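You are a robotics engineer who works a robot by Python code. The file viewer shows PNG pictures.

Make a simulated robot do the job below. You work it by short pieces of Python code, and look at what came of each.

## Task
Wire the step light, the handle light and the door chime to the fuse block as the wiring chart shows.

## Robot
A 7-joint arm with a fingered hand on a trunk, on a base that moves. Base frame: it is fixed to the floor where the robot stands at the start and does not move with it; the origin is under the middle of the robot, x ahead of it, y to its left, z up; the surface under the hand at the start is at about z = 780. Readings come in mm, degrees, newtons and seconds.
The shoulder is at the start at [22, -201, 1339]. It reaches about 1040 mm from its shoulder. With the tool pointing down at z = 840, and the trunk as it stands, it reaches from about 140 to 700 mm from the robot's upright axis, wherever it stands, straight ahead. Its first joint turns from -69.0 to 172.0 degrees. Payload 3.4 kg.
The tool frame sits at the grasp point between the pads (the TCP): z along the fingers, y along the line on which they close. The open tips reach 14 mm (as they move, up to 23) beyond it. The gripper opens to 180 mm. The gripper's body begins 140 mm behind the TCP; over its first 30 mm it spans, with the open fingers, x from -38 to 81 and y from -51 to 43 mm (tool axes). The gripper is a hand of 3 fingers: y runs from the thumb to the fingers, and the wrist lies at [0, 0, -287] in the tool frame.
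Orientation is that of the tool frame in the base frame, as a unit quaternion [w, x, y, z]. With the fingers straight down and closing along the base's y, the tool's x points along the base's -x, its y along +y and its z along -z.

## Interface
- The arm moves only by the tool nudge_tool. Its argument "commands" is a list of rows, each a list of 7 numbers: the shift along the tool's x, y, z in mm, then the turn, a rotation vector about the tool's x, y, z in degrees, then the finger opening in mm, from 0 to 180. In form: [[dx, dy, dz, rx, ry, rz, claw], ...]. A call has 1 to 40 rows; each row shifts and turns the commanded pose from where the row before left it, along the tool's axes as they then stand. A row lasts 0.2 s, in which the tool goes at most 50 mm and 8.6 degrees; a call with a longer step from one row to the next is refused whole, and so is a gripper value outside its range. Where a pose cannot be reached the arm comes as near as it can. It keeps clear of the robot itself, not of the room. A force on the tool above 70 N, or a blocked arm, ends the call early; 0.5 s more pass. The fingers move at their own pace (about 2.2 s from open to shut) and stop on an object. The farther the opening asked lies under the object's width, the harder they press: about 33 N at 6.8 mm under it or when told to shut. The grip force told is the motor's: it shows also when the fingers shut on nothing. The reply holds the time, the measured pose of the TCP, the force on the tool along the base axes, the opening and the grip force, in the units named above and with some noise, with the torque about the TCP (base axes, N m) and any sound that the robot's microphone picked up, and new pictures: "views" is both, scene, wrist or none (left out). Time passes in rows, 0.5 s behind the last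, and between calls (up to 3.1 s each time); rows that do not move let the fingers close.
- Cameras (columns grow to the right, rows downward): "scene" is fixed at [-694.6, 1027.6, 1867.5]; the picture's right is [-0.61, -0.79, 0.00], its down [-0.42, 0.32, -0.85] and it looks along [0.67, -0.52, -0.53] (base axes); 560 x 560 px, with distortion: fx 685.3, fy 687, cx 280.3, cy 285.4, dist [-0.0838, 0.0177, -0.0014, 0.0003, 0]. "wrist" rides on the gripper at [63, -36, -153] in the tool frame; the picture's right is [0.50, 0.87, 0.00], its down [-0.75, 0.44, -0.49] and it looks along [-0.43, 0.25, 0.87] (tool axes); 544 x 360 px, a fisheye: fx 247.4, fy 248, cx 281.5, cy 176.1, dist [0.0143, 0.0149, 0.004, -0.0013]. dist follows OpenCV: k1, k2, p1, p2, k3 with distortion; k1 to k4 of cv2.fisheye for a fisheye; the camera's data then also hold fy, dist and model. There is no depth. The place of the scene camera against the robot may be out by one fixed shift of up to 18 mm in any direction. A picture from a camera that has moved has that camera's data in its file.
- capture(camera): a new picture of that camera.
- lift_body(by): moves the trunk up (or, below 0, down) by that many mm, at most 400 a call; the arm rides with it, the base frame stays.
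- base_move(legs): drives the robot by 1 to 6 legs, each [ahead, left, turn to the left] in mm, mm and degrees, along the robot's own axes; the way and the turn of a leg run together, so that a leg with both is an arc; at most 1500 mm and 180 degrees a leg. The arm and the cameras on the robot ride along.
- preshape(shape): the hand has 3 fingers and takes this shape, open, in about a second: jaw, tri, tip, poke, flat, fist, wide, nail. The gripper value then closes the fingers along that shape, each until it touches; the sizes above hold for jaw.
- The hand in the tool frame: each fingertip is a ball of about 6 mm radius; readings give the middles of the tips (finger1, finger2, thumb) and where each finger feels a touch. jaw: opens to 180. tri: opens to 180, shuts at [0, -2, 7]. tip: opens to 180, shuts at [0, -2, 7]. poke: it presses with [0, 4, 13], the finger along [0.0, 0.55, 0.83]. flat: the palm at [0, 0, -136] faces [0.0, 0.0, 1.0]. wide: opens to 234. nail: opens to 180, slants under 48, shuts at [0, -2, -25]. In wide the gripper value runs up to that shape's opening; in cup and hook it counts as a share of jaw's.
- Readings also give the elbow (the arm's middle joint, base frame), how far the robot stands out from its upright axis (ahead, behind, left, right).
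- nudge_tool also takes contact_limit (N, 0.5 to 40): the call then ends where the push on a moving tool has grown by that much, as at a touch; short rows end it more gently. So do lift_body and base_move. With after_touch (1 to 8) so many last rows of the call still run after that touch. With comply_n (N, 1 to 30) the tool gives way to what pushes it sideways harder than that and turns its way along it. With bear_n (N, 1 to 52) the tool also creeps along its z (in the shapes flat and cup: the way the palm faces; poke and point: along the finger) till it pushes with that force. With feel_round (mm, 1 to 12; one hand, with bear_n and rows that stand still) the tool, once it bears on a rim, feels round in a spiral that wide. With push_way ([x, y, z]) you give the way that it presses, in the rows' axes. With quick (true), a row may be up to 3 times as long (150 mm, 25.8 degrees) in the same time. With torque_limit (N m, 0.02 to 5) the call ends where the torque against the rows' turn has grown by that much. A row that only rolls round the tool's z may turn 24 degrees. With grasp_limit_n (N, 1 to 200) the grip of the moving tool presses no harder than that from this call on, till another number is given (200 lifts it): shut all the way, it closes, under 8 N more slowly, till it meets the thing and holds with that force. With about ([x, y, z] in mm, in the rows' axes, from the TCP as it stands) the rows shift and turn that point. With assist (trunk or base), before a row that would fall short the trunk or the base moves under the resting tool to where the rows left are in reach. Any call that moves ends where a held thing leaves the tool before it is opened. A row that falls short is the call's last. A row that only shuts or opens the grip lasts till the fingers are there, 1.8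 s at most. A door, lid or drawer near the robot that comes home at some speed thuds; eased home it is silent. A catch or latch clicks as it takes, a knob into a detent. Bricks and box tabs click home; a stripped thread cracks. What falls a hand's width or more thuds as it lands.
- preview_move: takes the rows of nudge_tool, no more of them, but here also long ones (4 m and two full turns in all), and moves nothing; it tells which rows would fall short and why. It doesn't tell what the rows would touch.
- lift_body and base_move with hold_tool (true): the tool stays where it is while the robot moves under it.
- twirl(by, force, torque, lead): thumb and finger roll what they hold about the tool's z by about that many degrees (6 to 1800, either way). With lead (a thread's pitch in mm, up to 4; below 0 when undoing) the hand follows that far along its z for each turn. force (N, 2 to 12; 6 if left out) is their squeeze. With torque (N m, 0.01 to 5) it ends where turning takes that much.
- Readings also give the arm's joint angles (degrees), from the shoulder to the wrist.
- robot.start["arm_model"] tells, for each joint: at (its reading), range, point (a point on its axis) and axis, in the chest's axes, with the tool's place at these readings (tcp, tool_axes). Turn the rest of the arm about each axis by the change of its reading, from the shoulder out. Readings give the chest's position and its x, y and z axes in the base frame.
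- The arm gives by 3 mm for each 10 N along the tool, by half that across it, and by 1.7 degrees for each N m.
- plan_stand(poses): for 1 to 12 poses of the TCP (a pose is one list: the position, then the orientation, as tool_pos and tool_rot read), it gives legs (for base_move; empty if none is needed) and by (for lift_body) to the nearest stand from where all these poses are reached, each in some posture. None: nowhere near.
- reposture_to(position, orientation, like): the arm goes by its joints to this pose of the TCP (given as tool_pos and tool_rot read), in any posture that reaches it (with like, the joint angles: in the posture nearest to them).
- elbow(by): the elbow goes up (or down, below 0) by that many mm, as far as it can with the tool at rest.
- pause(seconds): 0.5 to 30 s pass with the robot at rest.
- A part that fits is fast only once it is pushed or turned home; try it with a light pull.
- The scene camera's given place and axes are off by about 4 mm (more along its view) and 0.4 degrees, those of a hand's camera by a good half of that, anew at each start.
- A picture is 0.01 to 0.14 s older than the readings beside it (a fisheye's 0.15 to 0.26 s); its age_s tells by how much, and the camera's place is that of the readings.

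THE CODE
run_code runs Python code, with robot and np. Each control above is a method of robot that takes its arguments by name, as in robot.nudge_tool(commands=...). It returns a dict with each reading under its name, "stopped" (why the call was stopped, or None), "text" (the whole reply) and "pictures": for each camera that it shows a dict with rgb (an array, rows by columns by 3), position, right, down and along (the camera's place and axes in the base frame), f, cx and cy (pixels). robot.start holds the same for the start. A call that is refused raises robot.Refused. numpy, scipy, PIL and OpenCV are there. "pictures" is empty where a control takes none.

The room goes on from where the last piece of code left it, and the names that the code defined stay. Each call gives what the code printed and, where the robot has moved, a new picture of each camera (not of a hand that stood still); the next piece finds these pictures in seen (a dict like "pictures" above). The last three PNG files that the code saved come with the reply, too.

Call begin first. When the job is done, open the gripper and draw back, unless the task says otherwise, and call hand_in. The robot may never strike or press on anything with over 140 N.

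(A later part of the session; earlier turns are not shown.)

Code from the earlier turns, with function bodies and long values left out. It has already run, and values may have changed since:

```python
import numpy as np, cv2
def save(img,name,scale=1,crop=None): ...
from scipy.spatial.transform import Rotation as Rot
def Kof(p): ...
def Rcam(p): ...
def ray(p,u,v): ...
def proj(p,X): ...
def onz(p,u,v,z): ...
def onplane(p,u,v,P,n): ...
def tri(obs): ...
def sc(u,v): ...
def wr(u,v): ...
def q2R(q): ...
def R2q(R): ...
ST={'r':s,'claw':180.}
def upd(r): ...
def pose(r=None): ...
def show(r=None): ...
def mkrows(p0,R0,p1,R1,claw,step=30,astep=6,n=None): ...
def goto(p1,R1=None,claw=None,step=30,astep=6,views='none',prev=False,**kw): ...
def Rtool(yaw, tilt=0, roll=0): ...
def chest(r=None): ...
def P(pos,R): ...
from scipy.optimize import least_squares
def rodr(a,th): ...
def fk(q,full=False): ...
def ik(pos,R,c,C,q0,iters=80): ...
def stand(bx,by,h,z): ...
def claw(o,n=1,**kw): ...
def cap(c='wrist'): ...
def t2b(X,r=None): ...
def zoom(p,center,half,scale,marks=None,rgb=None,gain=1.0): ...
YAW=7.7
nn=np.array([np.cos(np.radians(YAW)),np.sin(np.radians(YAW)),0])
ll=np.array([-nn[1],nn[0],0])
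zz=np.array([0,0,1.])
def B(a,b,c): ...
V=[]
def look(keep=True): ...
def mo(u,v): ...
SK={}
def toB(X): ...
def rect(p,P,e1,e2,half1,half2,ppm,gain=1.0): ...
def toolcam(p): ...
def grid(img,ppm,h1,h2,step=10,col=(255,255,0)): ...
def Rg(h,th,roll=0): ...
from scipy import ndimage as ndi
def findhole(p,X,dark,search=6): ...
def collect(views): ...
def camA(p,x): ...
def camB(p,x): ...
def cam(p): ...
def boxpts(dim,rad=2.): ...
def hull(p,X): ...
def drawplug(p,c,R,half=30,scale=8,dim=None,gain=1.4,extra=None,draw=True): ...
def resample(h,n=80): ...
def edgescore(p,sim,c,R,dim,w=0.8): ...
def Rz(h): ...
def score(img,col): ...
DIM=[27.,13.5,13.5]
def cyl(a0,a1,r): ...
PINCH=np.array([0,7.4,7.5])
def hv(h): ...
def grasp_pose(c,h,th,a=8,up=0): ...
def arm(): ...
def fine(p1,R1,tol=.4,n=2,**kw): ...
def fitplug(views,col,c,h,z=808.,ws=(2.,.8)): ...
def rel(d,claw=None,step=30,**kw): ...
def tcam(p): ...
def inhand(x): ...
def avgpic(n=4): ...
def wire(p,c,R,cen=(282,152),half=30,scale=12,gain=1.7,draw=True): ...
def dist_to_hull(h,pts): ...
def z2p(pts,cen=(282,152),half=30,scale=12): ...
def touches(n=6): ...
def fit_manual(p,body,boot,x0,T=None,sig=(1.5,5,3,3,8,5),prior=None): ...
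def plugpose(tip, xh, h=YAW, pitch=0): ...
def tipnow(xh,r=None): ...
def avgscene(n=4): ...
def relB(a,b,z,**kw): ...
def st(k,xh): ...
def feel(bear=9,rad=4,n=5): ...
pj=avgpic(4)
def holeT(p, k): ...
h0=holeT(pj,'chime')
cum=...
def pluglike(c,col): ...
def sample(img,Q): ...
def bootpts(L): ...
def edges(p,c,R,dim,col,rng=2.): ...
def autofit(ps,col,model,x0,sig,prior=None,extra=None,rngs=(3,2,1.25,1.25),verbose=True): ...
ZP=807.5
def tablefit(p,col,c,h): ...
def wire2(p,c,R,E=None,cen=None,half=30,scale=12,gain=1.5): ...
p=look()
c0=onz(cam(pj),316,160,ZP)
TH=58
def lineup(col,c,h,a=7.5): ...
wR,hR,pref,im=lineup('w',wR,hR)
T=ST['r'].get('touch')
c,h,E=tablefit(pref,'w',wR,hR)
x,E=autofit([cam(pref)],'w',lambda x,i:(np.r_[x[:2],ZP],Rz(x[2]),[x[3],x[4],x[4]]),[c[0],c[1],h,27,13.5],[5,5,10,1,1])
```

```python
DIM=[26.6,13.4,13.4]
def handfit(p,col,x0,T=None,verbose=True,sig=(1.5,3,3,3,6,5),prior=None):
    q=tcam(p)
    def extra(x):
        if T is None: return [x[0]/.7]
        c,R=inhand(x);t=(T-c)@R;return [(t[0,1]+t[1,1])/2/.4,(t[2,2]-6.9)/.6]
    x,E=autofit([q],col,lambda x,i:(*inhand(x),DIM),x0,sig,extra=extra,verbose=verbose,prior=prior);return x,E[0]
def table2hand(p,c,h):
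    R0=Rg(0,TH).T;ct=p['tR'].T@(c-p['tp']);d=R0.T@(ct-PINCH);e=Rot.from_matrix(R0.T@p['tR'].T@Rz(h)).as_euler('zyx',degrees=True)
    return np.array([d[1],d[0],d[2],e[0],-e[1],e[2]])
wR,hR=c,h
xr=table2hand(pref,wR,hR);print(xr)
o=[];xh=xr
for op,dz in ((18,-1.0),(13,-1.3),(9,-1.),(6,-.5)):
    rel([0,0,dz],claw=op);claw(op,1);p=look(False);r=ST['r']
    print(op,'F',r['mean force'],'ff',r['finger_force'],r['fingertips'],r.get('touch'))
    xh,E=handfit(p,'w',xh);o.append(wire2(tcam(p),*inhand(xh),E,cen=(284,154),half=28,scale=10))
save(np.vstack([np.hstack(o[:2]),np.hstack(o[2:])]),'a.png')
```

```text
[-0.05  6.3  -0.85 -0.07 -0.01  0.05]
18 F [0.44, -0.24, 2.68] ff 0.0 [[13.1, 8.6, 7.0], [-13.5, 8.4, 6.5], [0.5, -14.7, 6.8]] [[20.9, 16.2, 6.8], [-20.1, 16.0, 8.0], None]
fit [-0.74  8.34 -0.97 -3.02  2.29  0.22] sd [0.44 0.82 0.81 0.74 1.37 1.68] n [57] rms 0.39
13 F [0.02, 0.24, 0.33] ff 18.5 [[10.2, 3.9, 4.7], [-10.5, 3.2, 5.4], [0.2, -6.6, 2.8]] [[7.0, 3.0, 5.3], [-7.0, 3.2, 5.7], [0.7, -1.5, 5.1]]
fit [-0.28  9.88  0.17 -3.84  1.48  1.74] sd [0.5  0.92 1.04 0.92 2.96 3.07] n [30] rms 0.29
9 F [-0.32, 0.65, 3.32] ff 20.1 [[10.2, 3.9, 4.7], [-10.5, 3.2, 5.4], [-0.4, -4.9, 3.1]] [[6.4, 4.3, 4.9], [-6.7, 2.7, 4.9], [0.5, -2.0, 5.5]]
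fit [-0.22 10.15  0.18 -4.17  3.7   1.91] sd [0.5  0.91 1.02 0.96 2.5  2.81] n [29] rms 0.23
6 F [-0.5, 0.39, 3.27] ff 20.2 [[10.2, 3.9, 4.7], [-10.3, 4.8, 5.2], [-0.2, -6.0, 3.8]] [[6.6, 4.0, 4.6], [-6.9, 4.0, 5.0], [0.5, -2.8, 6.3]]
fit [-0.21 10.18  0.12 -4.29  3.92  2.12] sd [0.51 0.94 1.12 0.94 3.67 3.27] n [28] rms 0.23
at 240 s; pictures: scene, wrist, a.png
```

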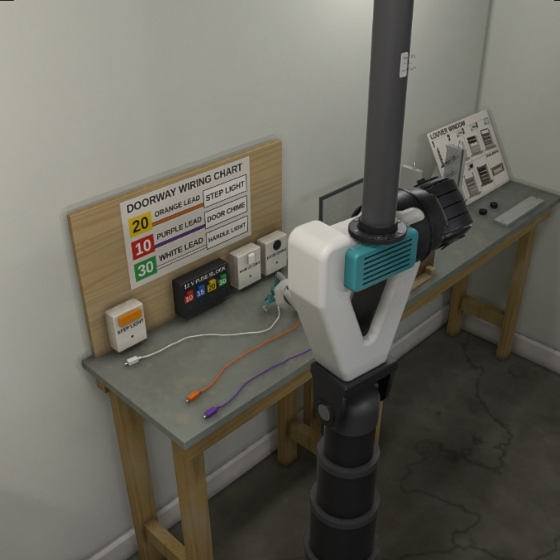

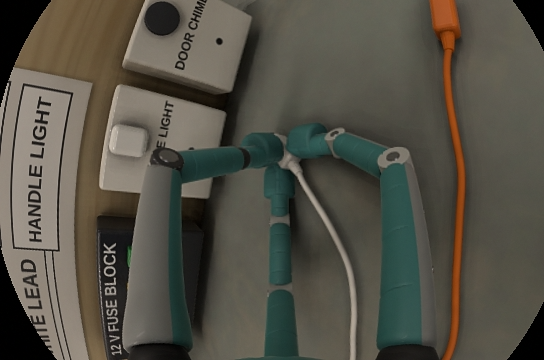

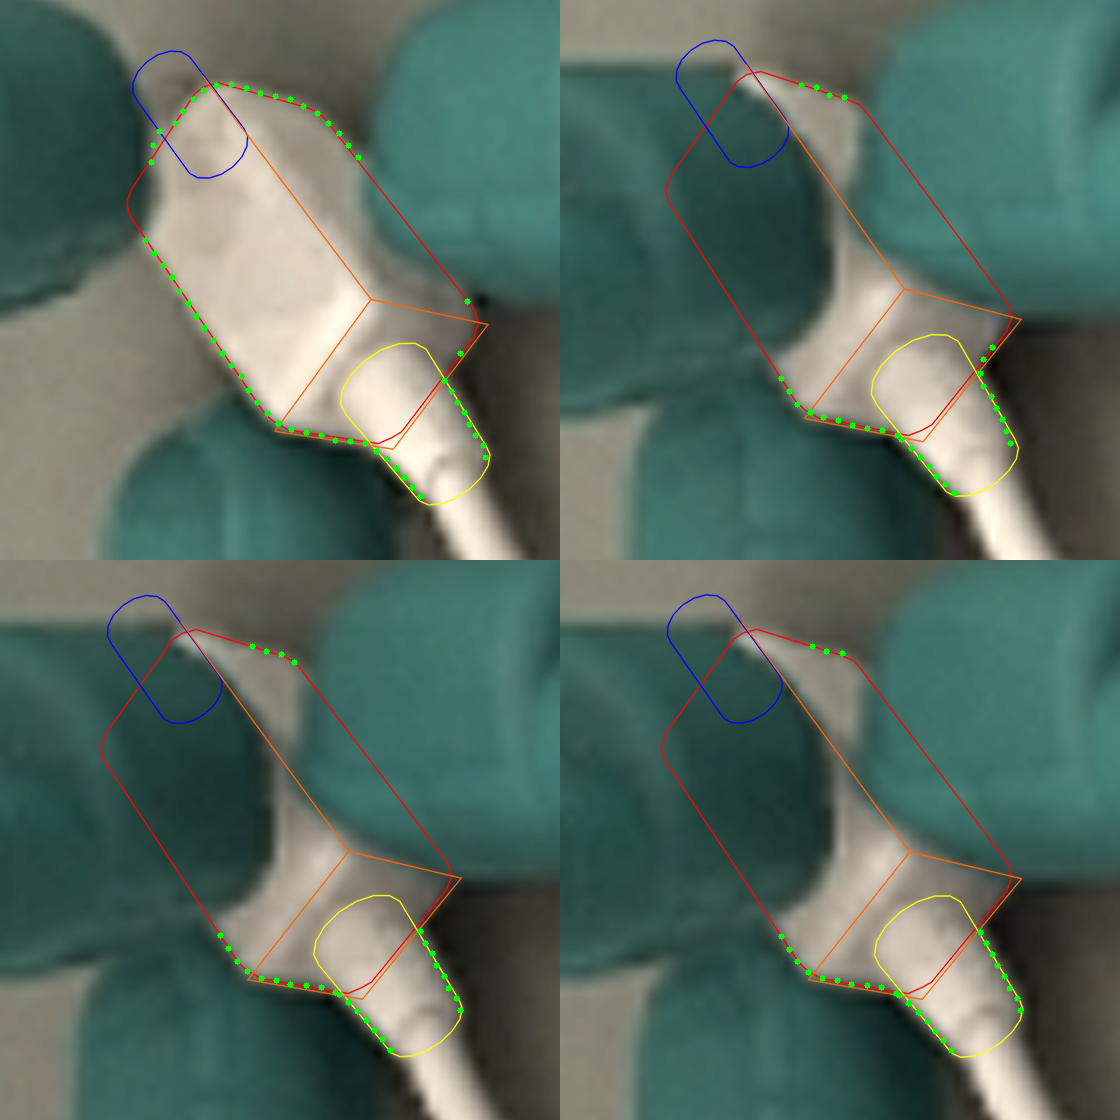

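```python
T=touches(4);p0=avgpic(3);x_t,E0=handfit(p0,'w',xh,T,sig=(1.5,3,3,3,.5,.5),prior=np.r_[xh[:4],0,0])
rel([0,0,36],step=5)
T=touches(6);p1_=avgpic(3);xh,E=handfit(p1_,'w',x_t,T);c,R=inhand(xh);print((T-c)@R, ST['r']['finger_force'])
save(np.hstack([wire2(tcam(p0),*inhand(x_t),E0,cen=(284,154),half=28,scale=12),wire2(tcam(p1_),*inhand(xh),E,cen=(284,154),half=28,scale=12)]),'a.png')
```

```text
fit [-1.13  8.6   1.54 -3.1   0.06  0.01] sd [0.25 0.42 0.44 0.68 0.49 0.49] n [29] rms 0.54
fit [-0.99  8.6   0.52 -3.49 -3.3   0.06] sd [0.27 0.51 0.55 0.99 2.78 3.35] n [27] rms 0.55
[[-9.27 -6.51  2.32]
 [-9.95  7.31  2.9 ]
 [-5.58  0.8   7.69]] 19.8
at 251 s; pictures: scene, wrist, a.png
```

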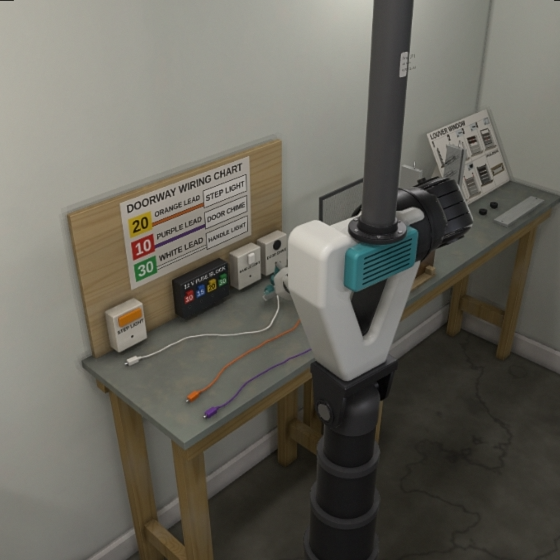

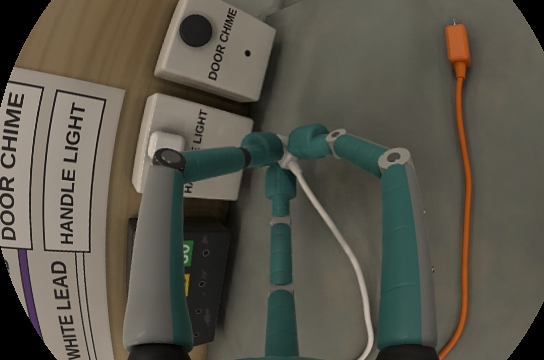

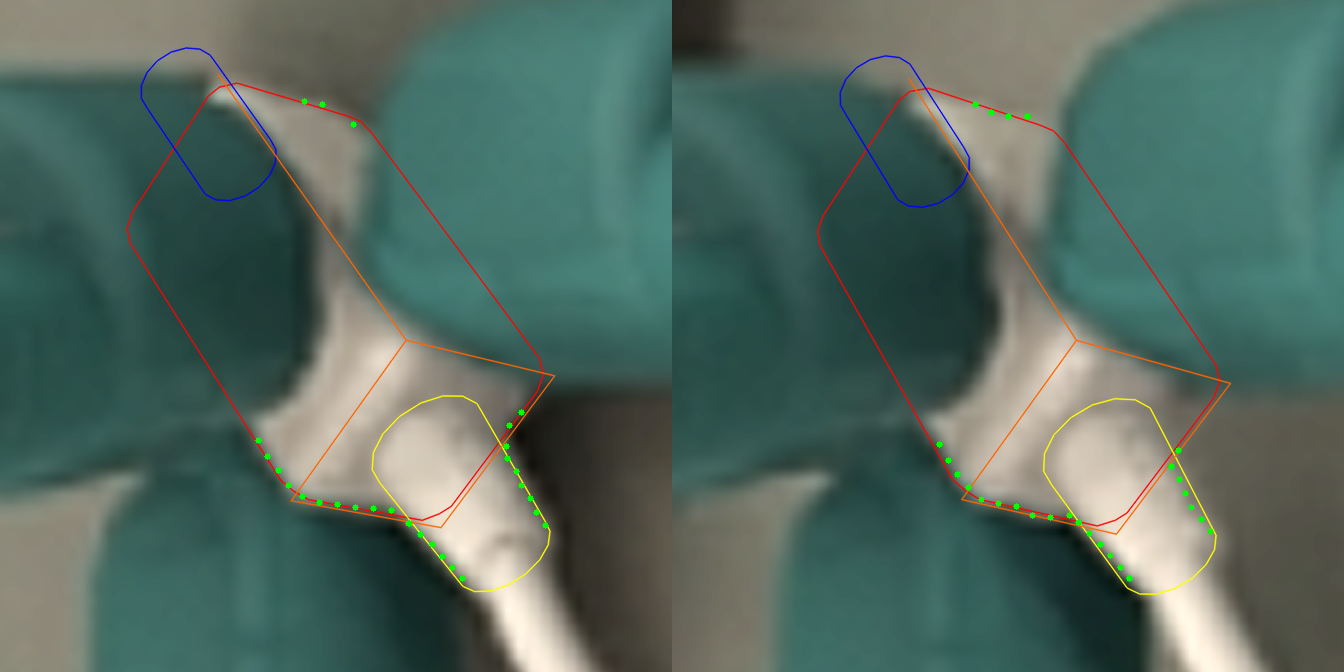

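```python
PIN=22.3
def tipT(xh):
    c,Rp=inhand(xh);return c+PIN*Rp[:,0]
def plugpose(tip,xh,h=YAW,pitch=0):
    c2,Rp2=inhand(np.r_[xh[:5],0]);Rw=Rz(h)@Rot.from_euler('y',-pitch,degrees=True).as_matrix()
    R=Rw@Rp2.T;return np.array(tip)-R@tipT(xh),R
def tipnow(xh,r=None): return t2b(tipT(xh),r)[0]
def handmask(p,xh):
    f=ndi.gaussian_filter(p['rgb'].astype(float),(.7,.7,0));m=((f[...,1]-f[...,0])>14)&((f[...,2]-f[...,0])>10)
    m=m.astype(np.uint8);q=tcam(p);c,R=inhand(xh)
    cv2.fillConvexPoly(m,np.round(hull(q,c+np.vstack([boxpts(DIM),cyl(-45,22,3)])@R.T)).astype(np.int32),1)
    cv2.fillPoly(m,[np.array([[120,360],[140,150],[165,146],[186,156],[195,360]],np.int32),np.array([[372,360],[376,150],[400,144],[425,160],[445,360]],np.int32)],1)
    return ndi.binary_dilation(m,iterations=3)
def facepatch(p,X,xh,hw=42,hh=42,ppm=3):
    q=cam(p);P0=X+zz*12;g=rect(q,P0,-ll,-zz,hw,hh,ppm).astype(np.float32).mean(2)
    q2=dict(q);q2['rgb']=np.repeat((~handmask(p,xh))[...,None].astype(np.uint8)*255,3,2);m=rect(q2,P0,-ll,-zz,hw,hh,ppm)[...,0]>250
    g=np.log(g+8);w=m.astype(np.float32);g=g-ndi.gaussian_filter(g*w,3*ppm)/(ndi.gaussian_filter(w,3*ppm)+1e-6)
    return g*w,m
REF={}
def setref(p,k,xh):
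    f=findhole(cam(p),SK[k],k[0]=='f')
    if f is None: print('no hole');return None
    g,m=facepatch(p,f[2],xh);m[int((42+12+22)*3):]=False;REF[k]=(g*m,m);return f[2]
def trackhole(p,k,xh,S=18):
    g,m=facepatch(p,SK[k],xh);g0,m0=REF[k];a=g0[S:-S,S:-S].astype(np.float32);ma=m0[S:-S,S:-S].astype(np.float32);g=g.astype(np.float32);m=m.astype(np.float32)
    cc=lambda I,Tm: cv2.matchTemplate(I,Tm,cv2.TM_CCORR)
    n=cc(g,a)/np.sqrt(cc(g*g,ma)*cc(m,a*a)+1e-9);y,x=np.unravel_index(n.argmax(),n.shape)
    if x in(0,2*S) or y in(0,2*S): print('edge');return None,0
    dx=.5*(n[y,x-1]-n[y,x+1])/(n[y,x-1]-2*n[y,x]+n[y,x+1]);dy=.5*(n[y-1,x]-n[y+1,x])/(n[y-1,x]-2*n[y,x]+n[y+1,x])
    return SK[k]-ll*(x+dx-S)/3-zz*(y+dy-S)/3,float(n[y,x])
def status(k,xh,p=None):
    p=p or look(False);H,sc_=trackhole(p,k,xh);q=cam(p);tip=p['tp']+p['tR']@tipT(xh)
    tp_=onplane(q,*proj(q,tip)[0],SK[k],nn);r=ST['r'];F=np.array(r.get('mean force',r['contact_force']))
    d3=toB(tip)-toB(H);di=toB(tp_)-toB(H)
    print('tip-hole 3D',d3,'in image',di[1:],'ncc %.2f'%sc_,'F',np.array([F@nn,F@ll,F[2]]),'ff',r['finger_force'])
    return p,H,d3,di,F
def view(p,xh,H=None,E=None,gain=1.5):
    im=wire2(tcam(p),*inhand(xh),E,cen=(282,148),half=30,scale=11,gain=gain)
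    if H is not None:
        ring=H+3.75*np.array([np.cos(t)*ll+np.sin(t)*zz for t in np.arange(0,6.3,.3)])
        cv2.polylines(im,[np.round((proj(cam(p),ring)-np.array([282,148])+30)*11*16).astype(np.int32)],True,(0,255,255),1,cv2.LINE_AA,4)
    u=(proj(tcam(p),tipT(xh))[0]-np.array([282,148])+30)*11;cv2.drawMarker(im,(int(u[0]),int(u[1])),(255,0,255),cv2.MARKER_CROSS,14)
    return im
k='handle'
p1,R1=plugpose(SK[k]-24*nn,xh);print(goto(p1,R1,prev=True).split('\n')[0])
goto(p1,R1,step=8,astep=3);show();arm()
pc=avgpic(3);H=setref(pc,k,xh);print(toB(H)-toB(SK[k]))
x2,E=handfit(pc,'w',xh,touches(3))
p,H,d3,di,F=status(k,xh,pc)
save(np.hstack([view(pc,xh,H),view(pc,x2,H,E)]),'a.png')
save(np.clip(REF[k][0]*150+128,0,255).astype(np.uint8),'b.png',2)
```

```text
every row is in reach
t 254.2 pos [639.9, 47.3, 852.8] rot [-0.395, 0.666, -0.545, 0.322] F [-0.8, -0.4, -0.2] T [-0.01, -0.01, -0.06] open 14.3 ff 19.7 stopped None J [51.6, 61.1, -99.1, 87.5, -48.1, -24.6, -48.9]
   touch [[7.8, 4.7, 4.8], [-7.4, 5.1, 5.6], [-0.5, -2.4, 5.6]]
   joints allow a turn about the tool's z of [360.0, -150.0]
arm pts (a,b,z): [(-573, -151, 1200), (-493, -141, 1114), (-316, -9, 994), (-268, -6, 968)]
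[ 0.    0.1  -0.48]
fit [-0.63  9.58  1.03 -2.43 -3.4  -0.99] sd [0.24 0.47 0.5  0.95 1.84 3.02] n [28] rms 0.52
tip-hole 3D [-25.73   0.63   0.37] in image [ 13.26 -19.7 ] ncc 0.98 F [ 0.13 -0.13  0.25] ff 19.5
at 257 s; pictures: scene, wrist, a.png, b.png
```

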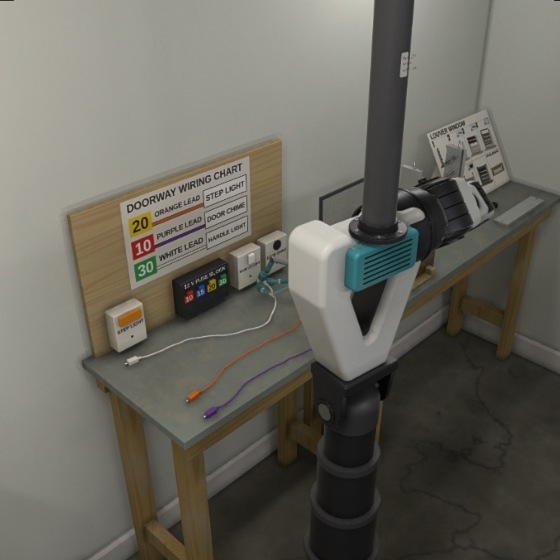

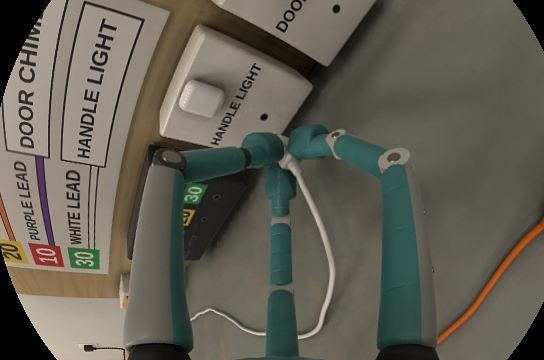

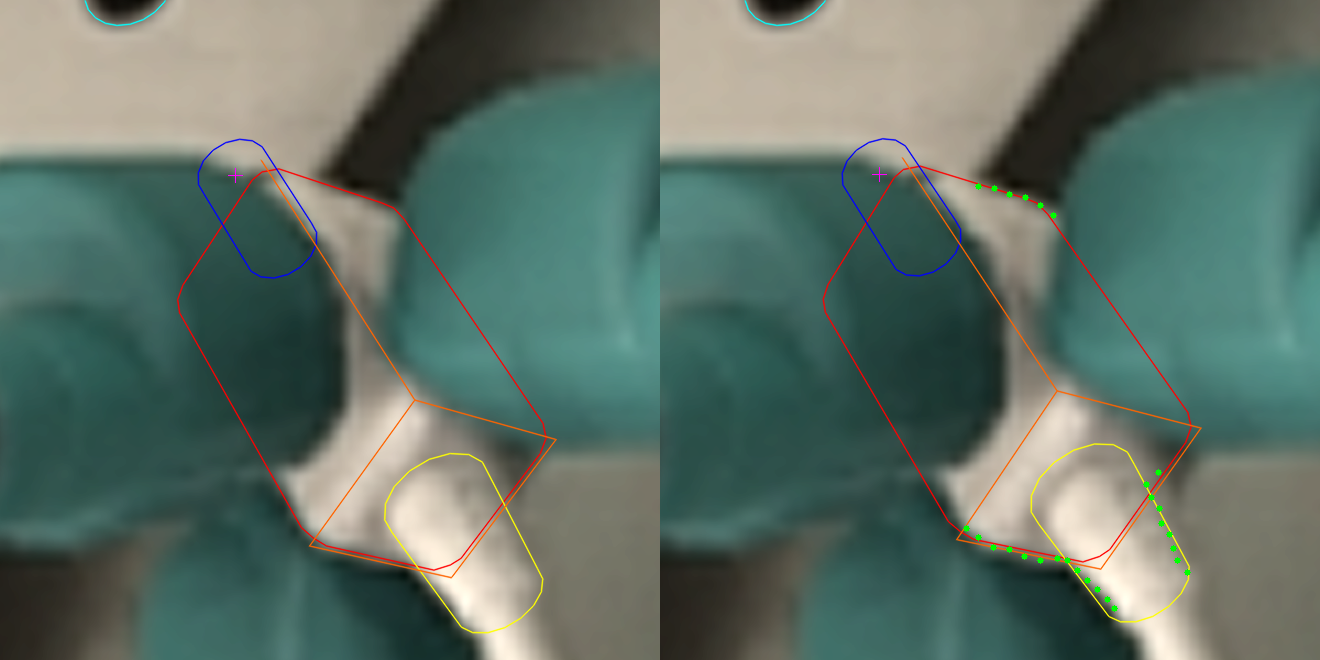

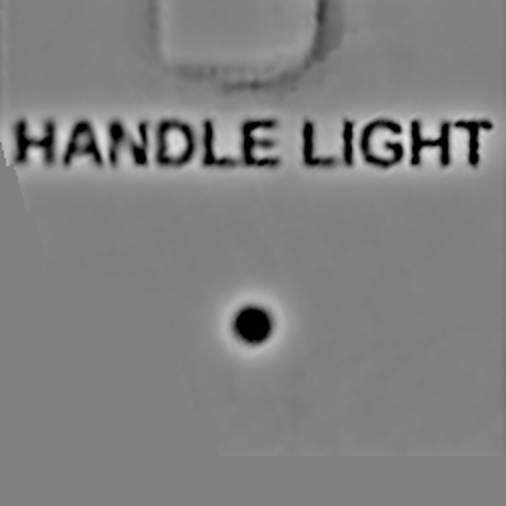

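```python
xh=(xh+x2)/2
p,H,d3,di,F=status(k,xh,pc)
relB(-5-d3[0],-d3[1],-d3[2],step=4);p,H,d3,di,F=status(k,xh);o=[view(p,xh,H)]
if np.hypot(d3[1],d3[2])>.6: relB(0,-d3[1],-d3[2]);p,H,d3,di,F=status(k,xh)
r=relB(11,0,0,step=.5,contact_limit=2.5);p,H,d3,di,F=status(k,xh);o.append(view(p,xh,H))
save(np.hstack(o),'a.png')
```

```text
tip-hole 3D [-25.27   1.03   0.65] in image [ 13.47 -18.96] ncc 0.98 F [ 0.13 -0.13  0.25] ff 19.5
tip-hole 3D [-5.37  0.32  0.02] in image [ 2.97 -4.15] ncc 0.93 F [-0.03  0.   -0.18] ff 19.9
STOPPED stopped in row 17: the force on the tool changed by as much as was asked; the commanded pose now lies on the row's line, as far along as the tool got
tip-hole 3D [ 1.55  0.98 -0.81] in image [0.21 0.4 ] ncc 0.90 F [-0.99 -0.81  0.5 ] ff 20.6
at 264 s; pictures: scene, wrist, a.png
```

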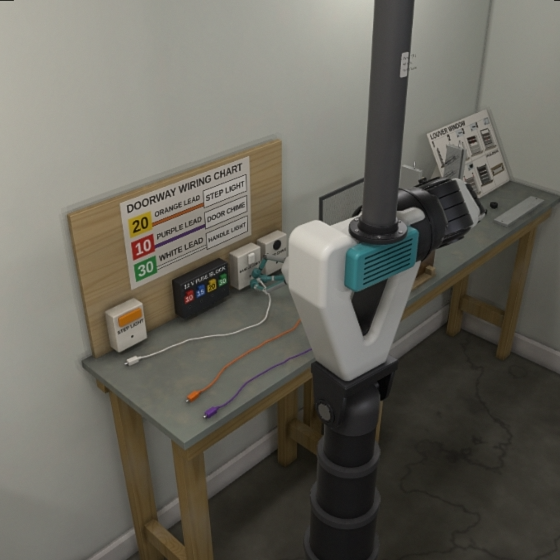

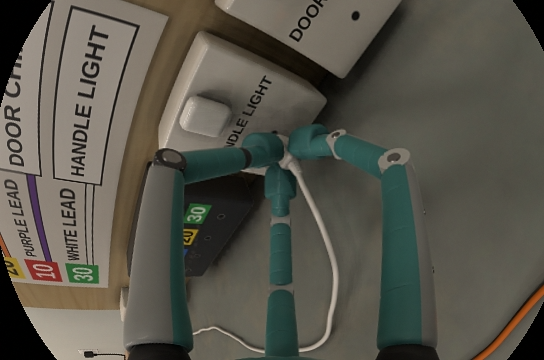

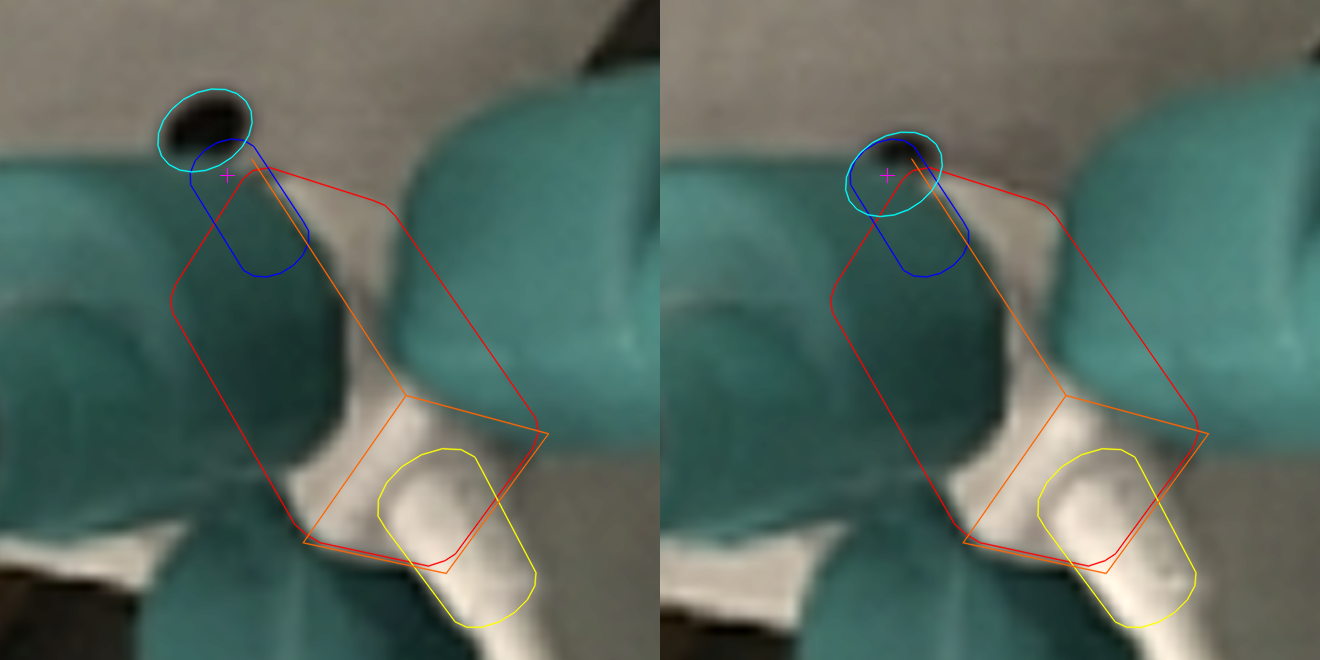

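```python
relB(0,-.8,.6);p,H,d3,di,F=status(k,xh);o=[view(p,xh,H)]
for i in range(5):
    r=relB(1.0,0,0,step=.5);p,H,d3,di,F=status(k,xh);o.append(view(p,xh,H))
    if 'sound' in r['text']: print(r['text'])
    if np.linalg.norm(F)>5: break
save(np.hstack([o[0],o[-1]]),'a.png')
```

```text
tip-hole 3D [1.19 0.13 0.09] in image [-0.46  1.01] ncc 0.90 F [-0.39  0.07  0.17] ff 20.0
tip-hole 3D [ 1.36 -0.4   0.43] in image [-1.06  1.48] ncc 0.91 F [-1.86  0.35  1.02] ff 20.1
tip-hole 3D [ 1.8  -0.14  0.29] in image [-1.02  1.69] ncc 0.91 F [-2.87 -0.22  0.79] ff 19.7
tip-hole 3D [ 1.61 -0.17  0.48] in image [-0.96  1.73] ncc 0.90 F [-2.85 -0.7   0.72] ff 20.1
tip-hole 3D [ 2.29 -0.28  0.45] in image [-1.41  2.23] ncc 0.91 F [-3.91 -0.84  1.29] ff 19.8
tip-hole 3D [ 3.57  0.19 -0.3 ] in image [-1.57  2.47] ncc 0.91 F [-5.38 -0.98  1.29] ff 19.7
at 271 s; pictures: scene, wrist, a.png
```

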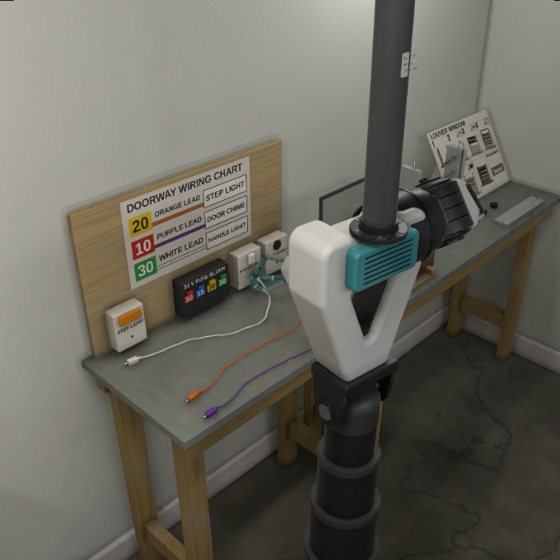

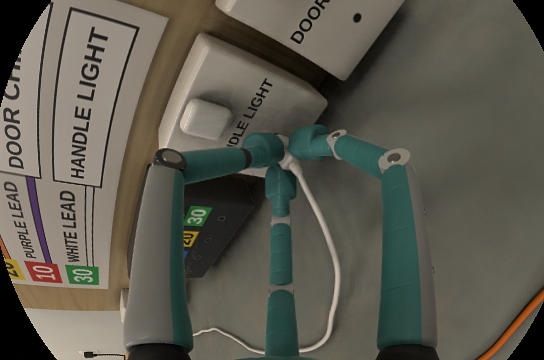

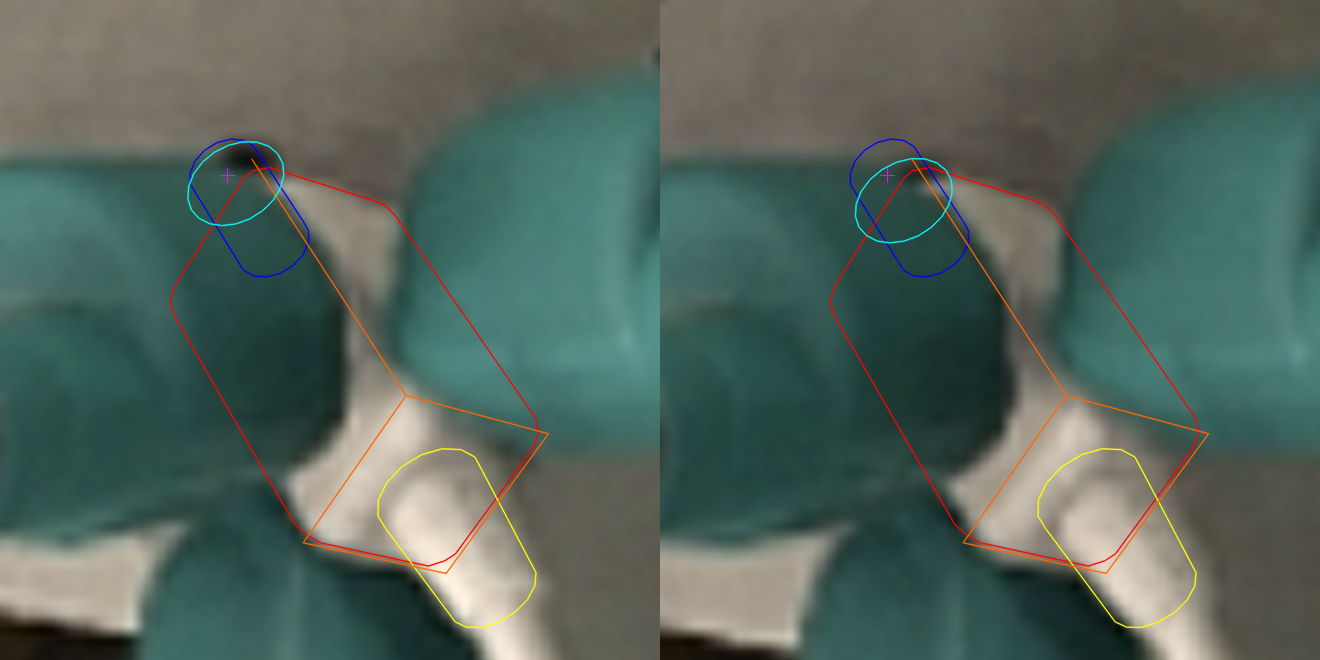

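```python
relB(-1.5,0,0);p,H,d3,di,F=status(k,xh);o=[view(p,xh,H)]
for db in (-.7,-.7,-.7,.7,.7,.7,.7,.7,.7):
    relB(0,db,0);print(db,end=' ');p,H,d3,di,F=status(k,xh);o.append(view(p,xh,H))
    if F@nn>-1.0: break
save(np.hstack([o[min(3,len(o)-1)],o[-1]]),'a.png')
```

```text
tip-hole 3D [ 3.37  0.01 -0.09] in image [-1.65  2.53] ncc 0.89 F [-2.75 -0.23  1.12] ff 20.4
-0.7 tip-hole 3D [ 3.44 -0.15  0.03] in image [-1.84  2.7 ] ncc 0.90 F [-2.24 -0.27  1.06] ff 20.0
-0.7 tip-hole 3D [ 3.41 -0.34  0.13] in image [-2.02  2.78] ncc 0.90 F [-1.91  0.53  0.76] ff 19.9
-0.7 tip-hole 3D [ 3.75 -0.65  0.21] in image [-2.51  3.12] ncc 0.90 F [-3.55  0.97  0.83] ff 20.0
0.7 tip-hole 3D [ 3.67 -0.58  0.36] in image [-2.41  3.2 ] ncc 0.90 F [-2.58  0.32  0.45] ff 20.6
0.7 tip-hole 3D [ 3.67 -0.59  0.37] in image [-2.41  3.21] ncc 0.90 F [-2.82  0.91  0.77] ff 19.9
0.7 tip-hole 3D [3.62 0.04 0.49] in image [-1.75  3.29] ncc 0.90 F [-2.51 -0.42  0.61] ff 19.9
0.7 tip-hole 3D [2.99 0.39 0.81] in image [-1.08  3.14] ncc 0.91 F [-1.97 -1.32  1.33] ff 19.4
0.7 tip-hole 3D [3.05 0.84 0.7 ] in image [-0.66  3.06] ncc 0.91 F [-2.09 -1.41  0.88] ff 19.7
0.7 tip-hole 3D [3.82 1.4  0.18] in image [-0.48  3.14] ncc 0.91 F [-2.22 -1.6   0.69] ff 19.5
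at 280 s; pictures: scene, wrist, a.png
```

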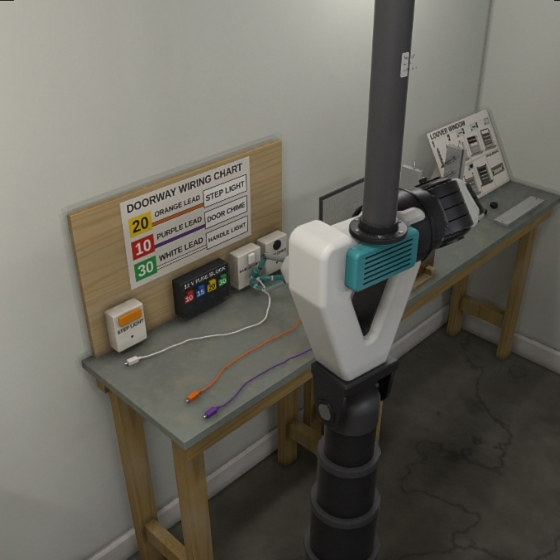

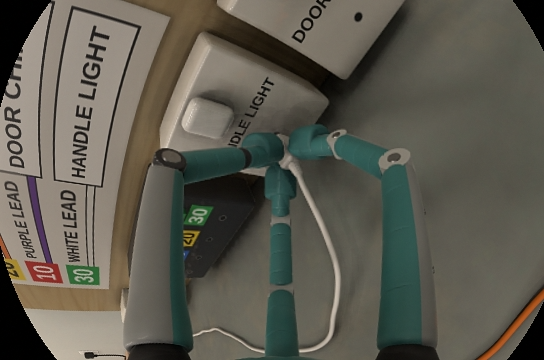

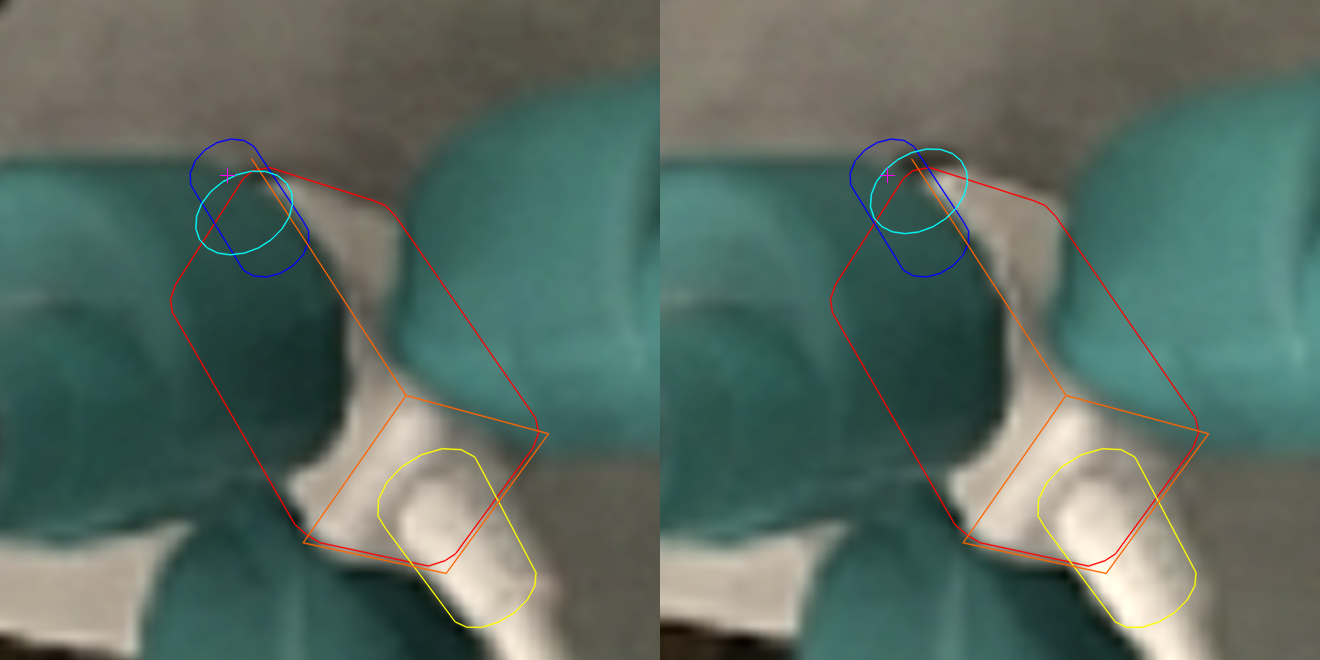

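```python
relB(0,-1.6,0);p,H,d3,di,F=status(k,xh);o=[view(p,xh,H)]
def snd(r):
    for l in r['text'].split('\n'):
        if any(w in l for w in('sound','click','hear','thud','micro')): print('   >>',l)
for i in range(7):
    r=relB(1.2,np.clip(F@ll*.3,-.5,.5),0,step=.6);snd(r);p,H,d3,di,F=status(k,xh);snd(ST['r']);o.append(view(p,xh,H))
    if np.linalg.norm(F)>10: break
save(np.vstack([np.hstack([o[0],o[len(o)//2]]),np.hstack([o[-2],o[-1]])]),'a.png')
```

```text
tip-hole 3D [3.87 1.07 0.22] in image [-0.84  3.21] ncc 0.87 F [-2.52 -0.98  0.42] ff 20.2
tip-hole 3D [2.88 0.45 0.74] in image [-0.97  2.97] ncc 0.90 F [-3.22 -0.26  0.6 ] ff 20.2
tip-hole 3D [4.13 0.48 0.36] in image [-1.56  3.57] ncc 0.89 F [-4.52  0.16  1.46] ff 20.1
tip-hole 3D [4.47 0.35 0.36] in image [-1.86  3.83] ncc 0.89 F [-6.91 -0.48  1.33] ff 19.9
tip-hole 3D [4.66 0.34 0.41] in image [-2.    4.04] ncc 0.89 F [-7.29  0.26  1.35] ff 20.6
tip-hole 3D [ 6.07  0.47 -0.51] in image [-2.56  4.23] ncc 0.89 F [-8.97 -0.07  1.77] ff 20.2
tip-hole 3D [ 6.58  0.52 -0.51] in image [-2.77  4.63] ncc 0.89 F [-10.14  -0.04   1.32] ff 19.9
at 292 s; pictures: scene, wrist, a.png
```

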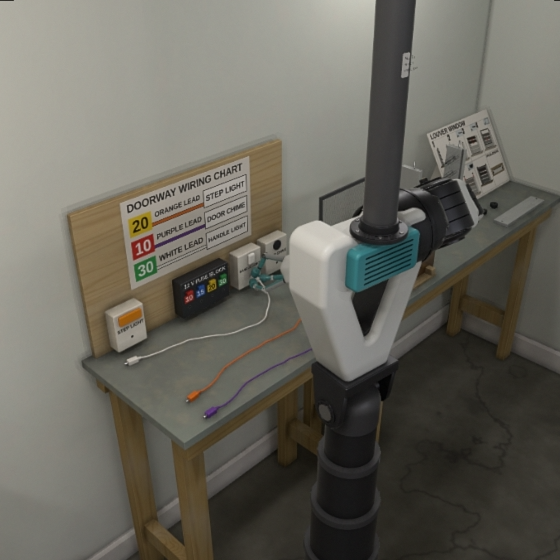

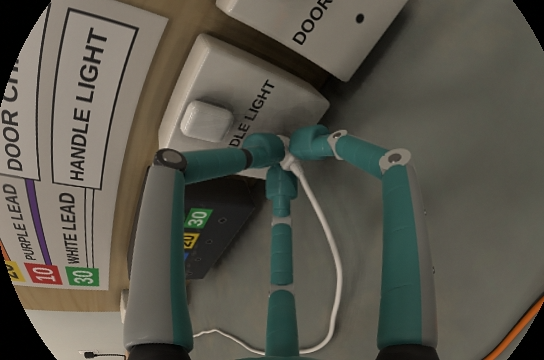

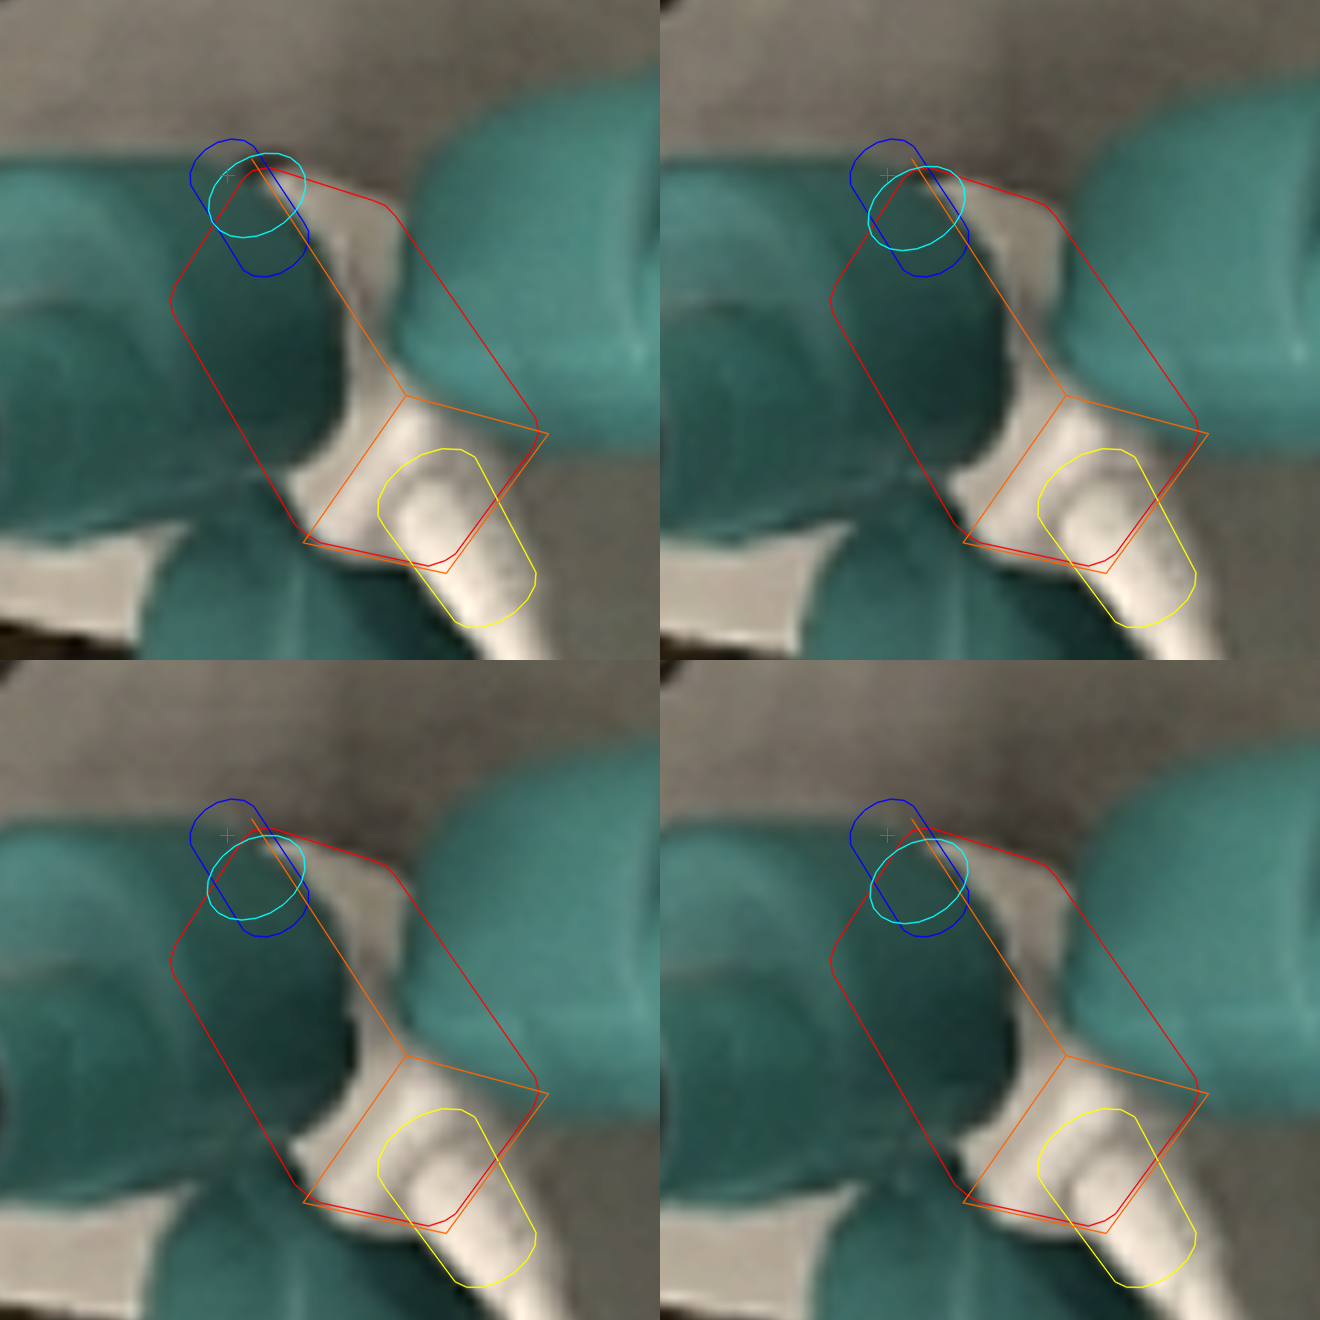

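```python
x2,E=handfit(p,'w',xh,np.array(ST['r']['touch']));status(k,x2,p);o=[view(p,x2,H,E)]
for i in range(6):
    r=relB(1.2,np.clip(F@ll*.3,-.5,.5),0,step=.6);snd(r);p,H,d3,di,F=status(k,xh);snd(ST['r'])
    if np.linalg.norm(F)>15.5: break
x2,E=handfit(p,'w',x2,np.array(ST['r']['touch']));status(k,x2,p);o.append(view(p,x2,H,E))
save(np.hstack(o),'a.png');print(ST['r']['text'])
```

```text
fit [-0.98  7.38  0.06 -4.29  0.81  1.27] sd [0.23 0.48 0.48 0.81 2.24 2.52] n [31] rms 0.45
tip-hole 3D [ 4.88 -0.29  0.25] in image [-2.72  4.08] ncc 0.89 F [-10.14  -0.04   1.32] ff 19.9
tip-hole 3D [ 6.66  0.75 -0.1 ] in image [-2.57  5.1 ] ncc 0.91 F [-11.18  -0.16   1.82] ff 20.2
tip-hole 3D [6.61 0.37 0.1 ] in image [-2.95  5.28] ncc 0.88 F [-12.11  -0.39   2.15] ff 20.2
   >> heard: snap
tip-hole 3D [9.43 0.54 0.27] in image [-4.2   7.66] ncc 0.88 F [-8.93  0.2   1.44] ff 19.8
tip-hole 3D [10.59  0.61  0.16] in image [-4.71  8.47] ncc 0.88 F [-9.6   0.47  1.48] ff 20.0
tip-hole 3D [11.02  0.76  0.33] in image [-4.77  8.97] ncc 0.88 F [-12.64   0.2    3.31] ff 20.3
tip-hole 3D [10.52  0.55  0.6 ] in image [-4.73  8.85] ncc 0.89 F [-13.76   0.06   4.21] ff 20.5
fit [-0.93  6.98 -0.04 -5.31  2.17  1.5 ] sd [0.22 0.44 0.45 0.76 1.91 2.43] n [32] rms 0.51
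tip-hole 3D [ 8.38 -0.65  1.74] in image [-4.85  8.35] ncc 0.89 F [-13.76   0.06   4.21] ff 20.5
time: 302.2
tool_pos: [675.5, 52.0, 852.2]
tool_rot: [-0.395, 0.668, -0.545, 0.319]
contact_force: [-13.4, -1.7, 3.9]
mean force: [-13.64, -1.78, 4.21]
wrist_torque: [-0.02, 0.06, -0.02]
opening: 14.5
finger_force: 20.5
shape: jaw
fingertips: [[10.1, 6.4, 5.0], [-10.1, 6.2, 5.5], [-0.6, -4.9, 3.4]]
touch: [[6.9, 5.5, 5.0], [-7.9, 6.3, 4.6], [-0.4, -1.4, 6.7]]
joint angles: [53.3, 56.9, -98.2, 81.1, -46.3, -20.8, -49.4]
elbow: [178.2, -160.1, 1192.3]
trunk travel left (down, up): [-444.0, 99.0]
robot x, y, heading: [-28.5, 347.1, 0.0]
stands out: [722.0, 272.0, 268.0, 584.0]
chest position: [-30.0, 340.2, 1337.1]
chest axes: [[1.0, 0.0025, -0.0055], [-0.0025, 1.0, 0.0054], [0.0055, -0.0054, 1.0]]
at 302 s; pictures: scene, wrist, a.png
```

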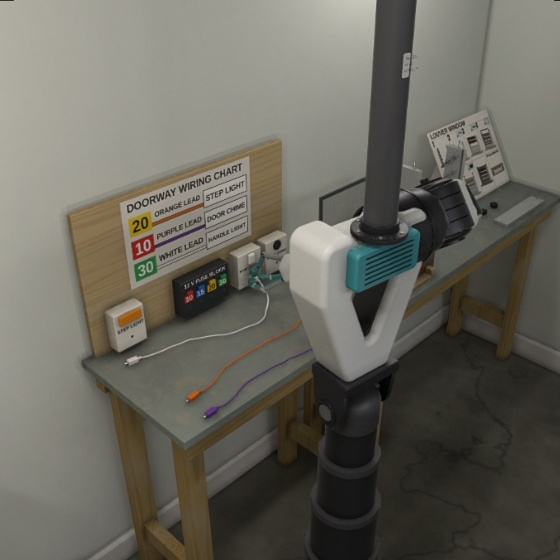

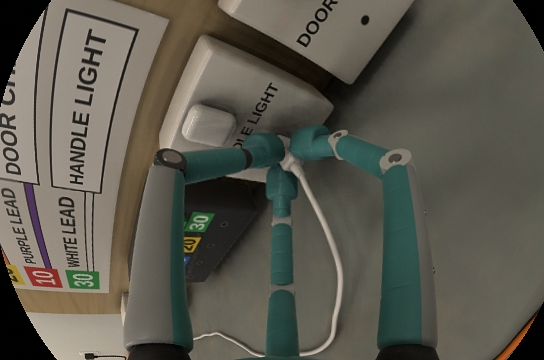

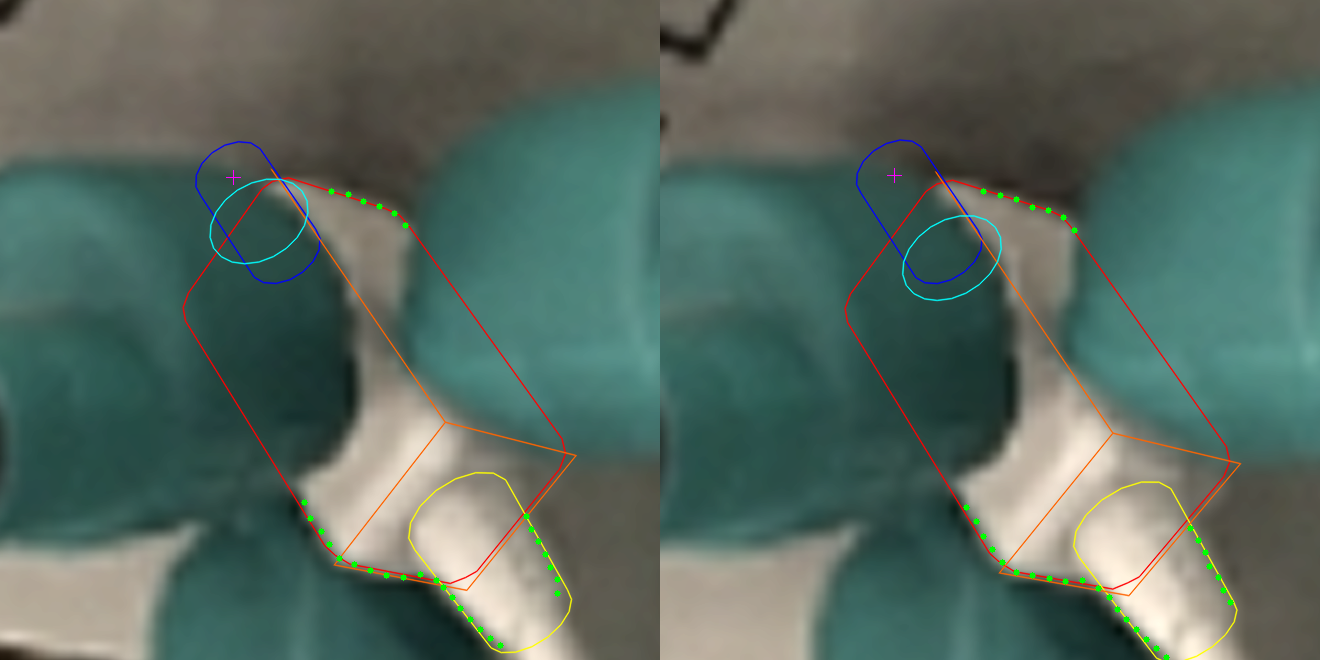

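```python
def unload(k,xh,target=0.,n=14):
    p,H,d3,di,F=status(k,xh)
    for i in range(n):
        e=F@nn-target
        if e>-.7: break
        r=relB(max(e*.5,-3),np.clip(F@ll*.3,-.6,.6),np.clip(F[2]*.3,-.6,.6),step=1);snd(r);p,H,d3,di,F=status(k,xh)
    return p,H,d3,di,F
p,H,d3,di,F=unload(k,xh,3.)
x2,E=handfit(p,'w',x2,np.array(ST['r']['touch']));status(k,x2,p);o=[view(p,x2,H,E)]
relB(1.8,0,0);status(k,xh)
r=claw(26,2);snd(r);p=look(False);p,H,d3,di,F=status(k,x2,p);o.append(view(p,x2,H))
save(np.hstack(o),'a.png')
```

```text
tip-hole 3D [10.52  0.54  0.57] in image [-4.73  8.82] ncc 0.88 F [-13.59  -0.21   3.93] ff 20.0
tip-hole 3D [10.32  0.53  1.01] in image [-4.65  9.11] ncc 0.89 F [-10.36   0.04   2.33] ff 20.4
tip-hole 3D [12.12  1.2   0.29] in image [-4.83  9.73] ncc 0.87 F [-4.54 -0.02  0.15] ff 20.0
tip-hole 3D [11.65  1.24  0.88] in image [-4.54  9.91] ncc 0.87 F [ 0.16  0.83 -2.06] ff 19.8
tip-hole 3D [9.8  0.55 1.62] in image [-4.31  9.21] ncc 0.89 F [ 2.99  1.12 -1.7 ] ff 19.9
fit [-1.08  8.53 -0.34 -5.13 -0.46  3.49] sd [0.23 0.5  0.49 0.75 2.17 2.32] n [32] rms 0.45
tip-hole 3D [ 9.29 -0.57  1.46] in image [-5.13  8.7 ] ncc 0.89 F [ 2.99  1.12 -1.7 ] ff 19.9
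tip-hole 3D [10.01  0.66  1.32] in image [-4.29  9.06] ncc 0.88 F [ 0.22  0.17 -0.32] ff 19.6
tip-hole 3D [ 9.44 -0.08  1.15] in image [-4.7   8.49] ncc 0.87 F [0.05 0.08 0.22] ff 0.0
at 314 s; pictures: scene, wrist, a.png
```

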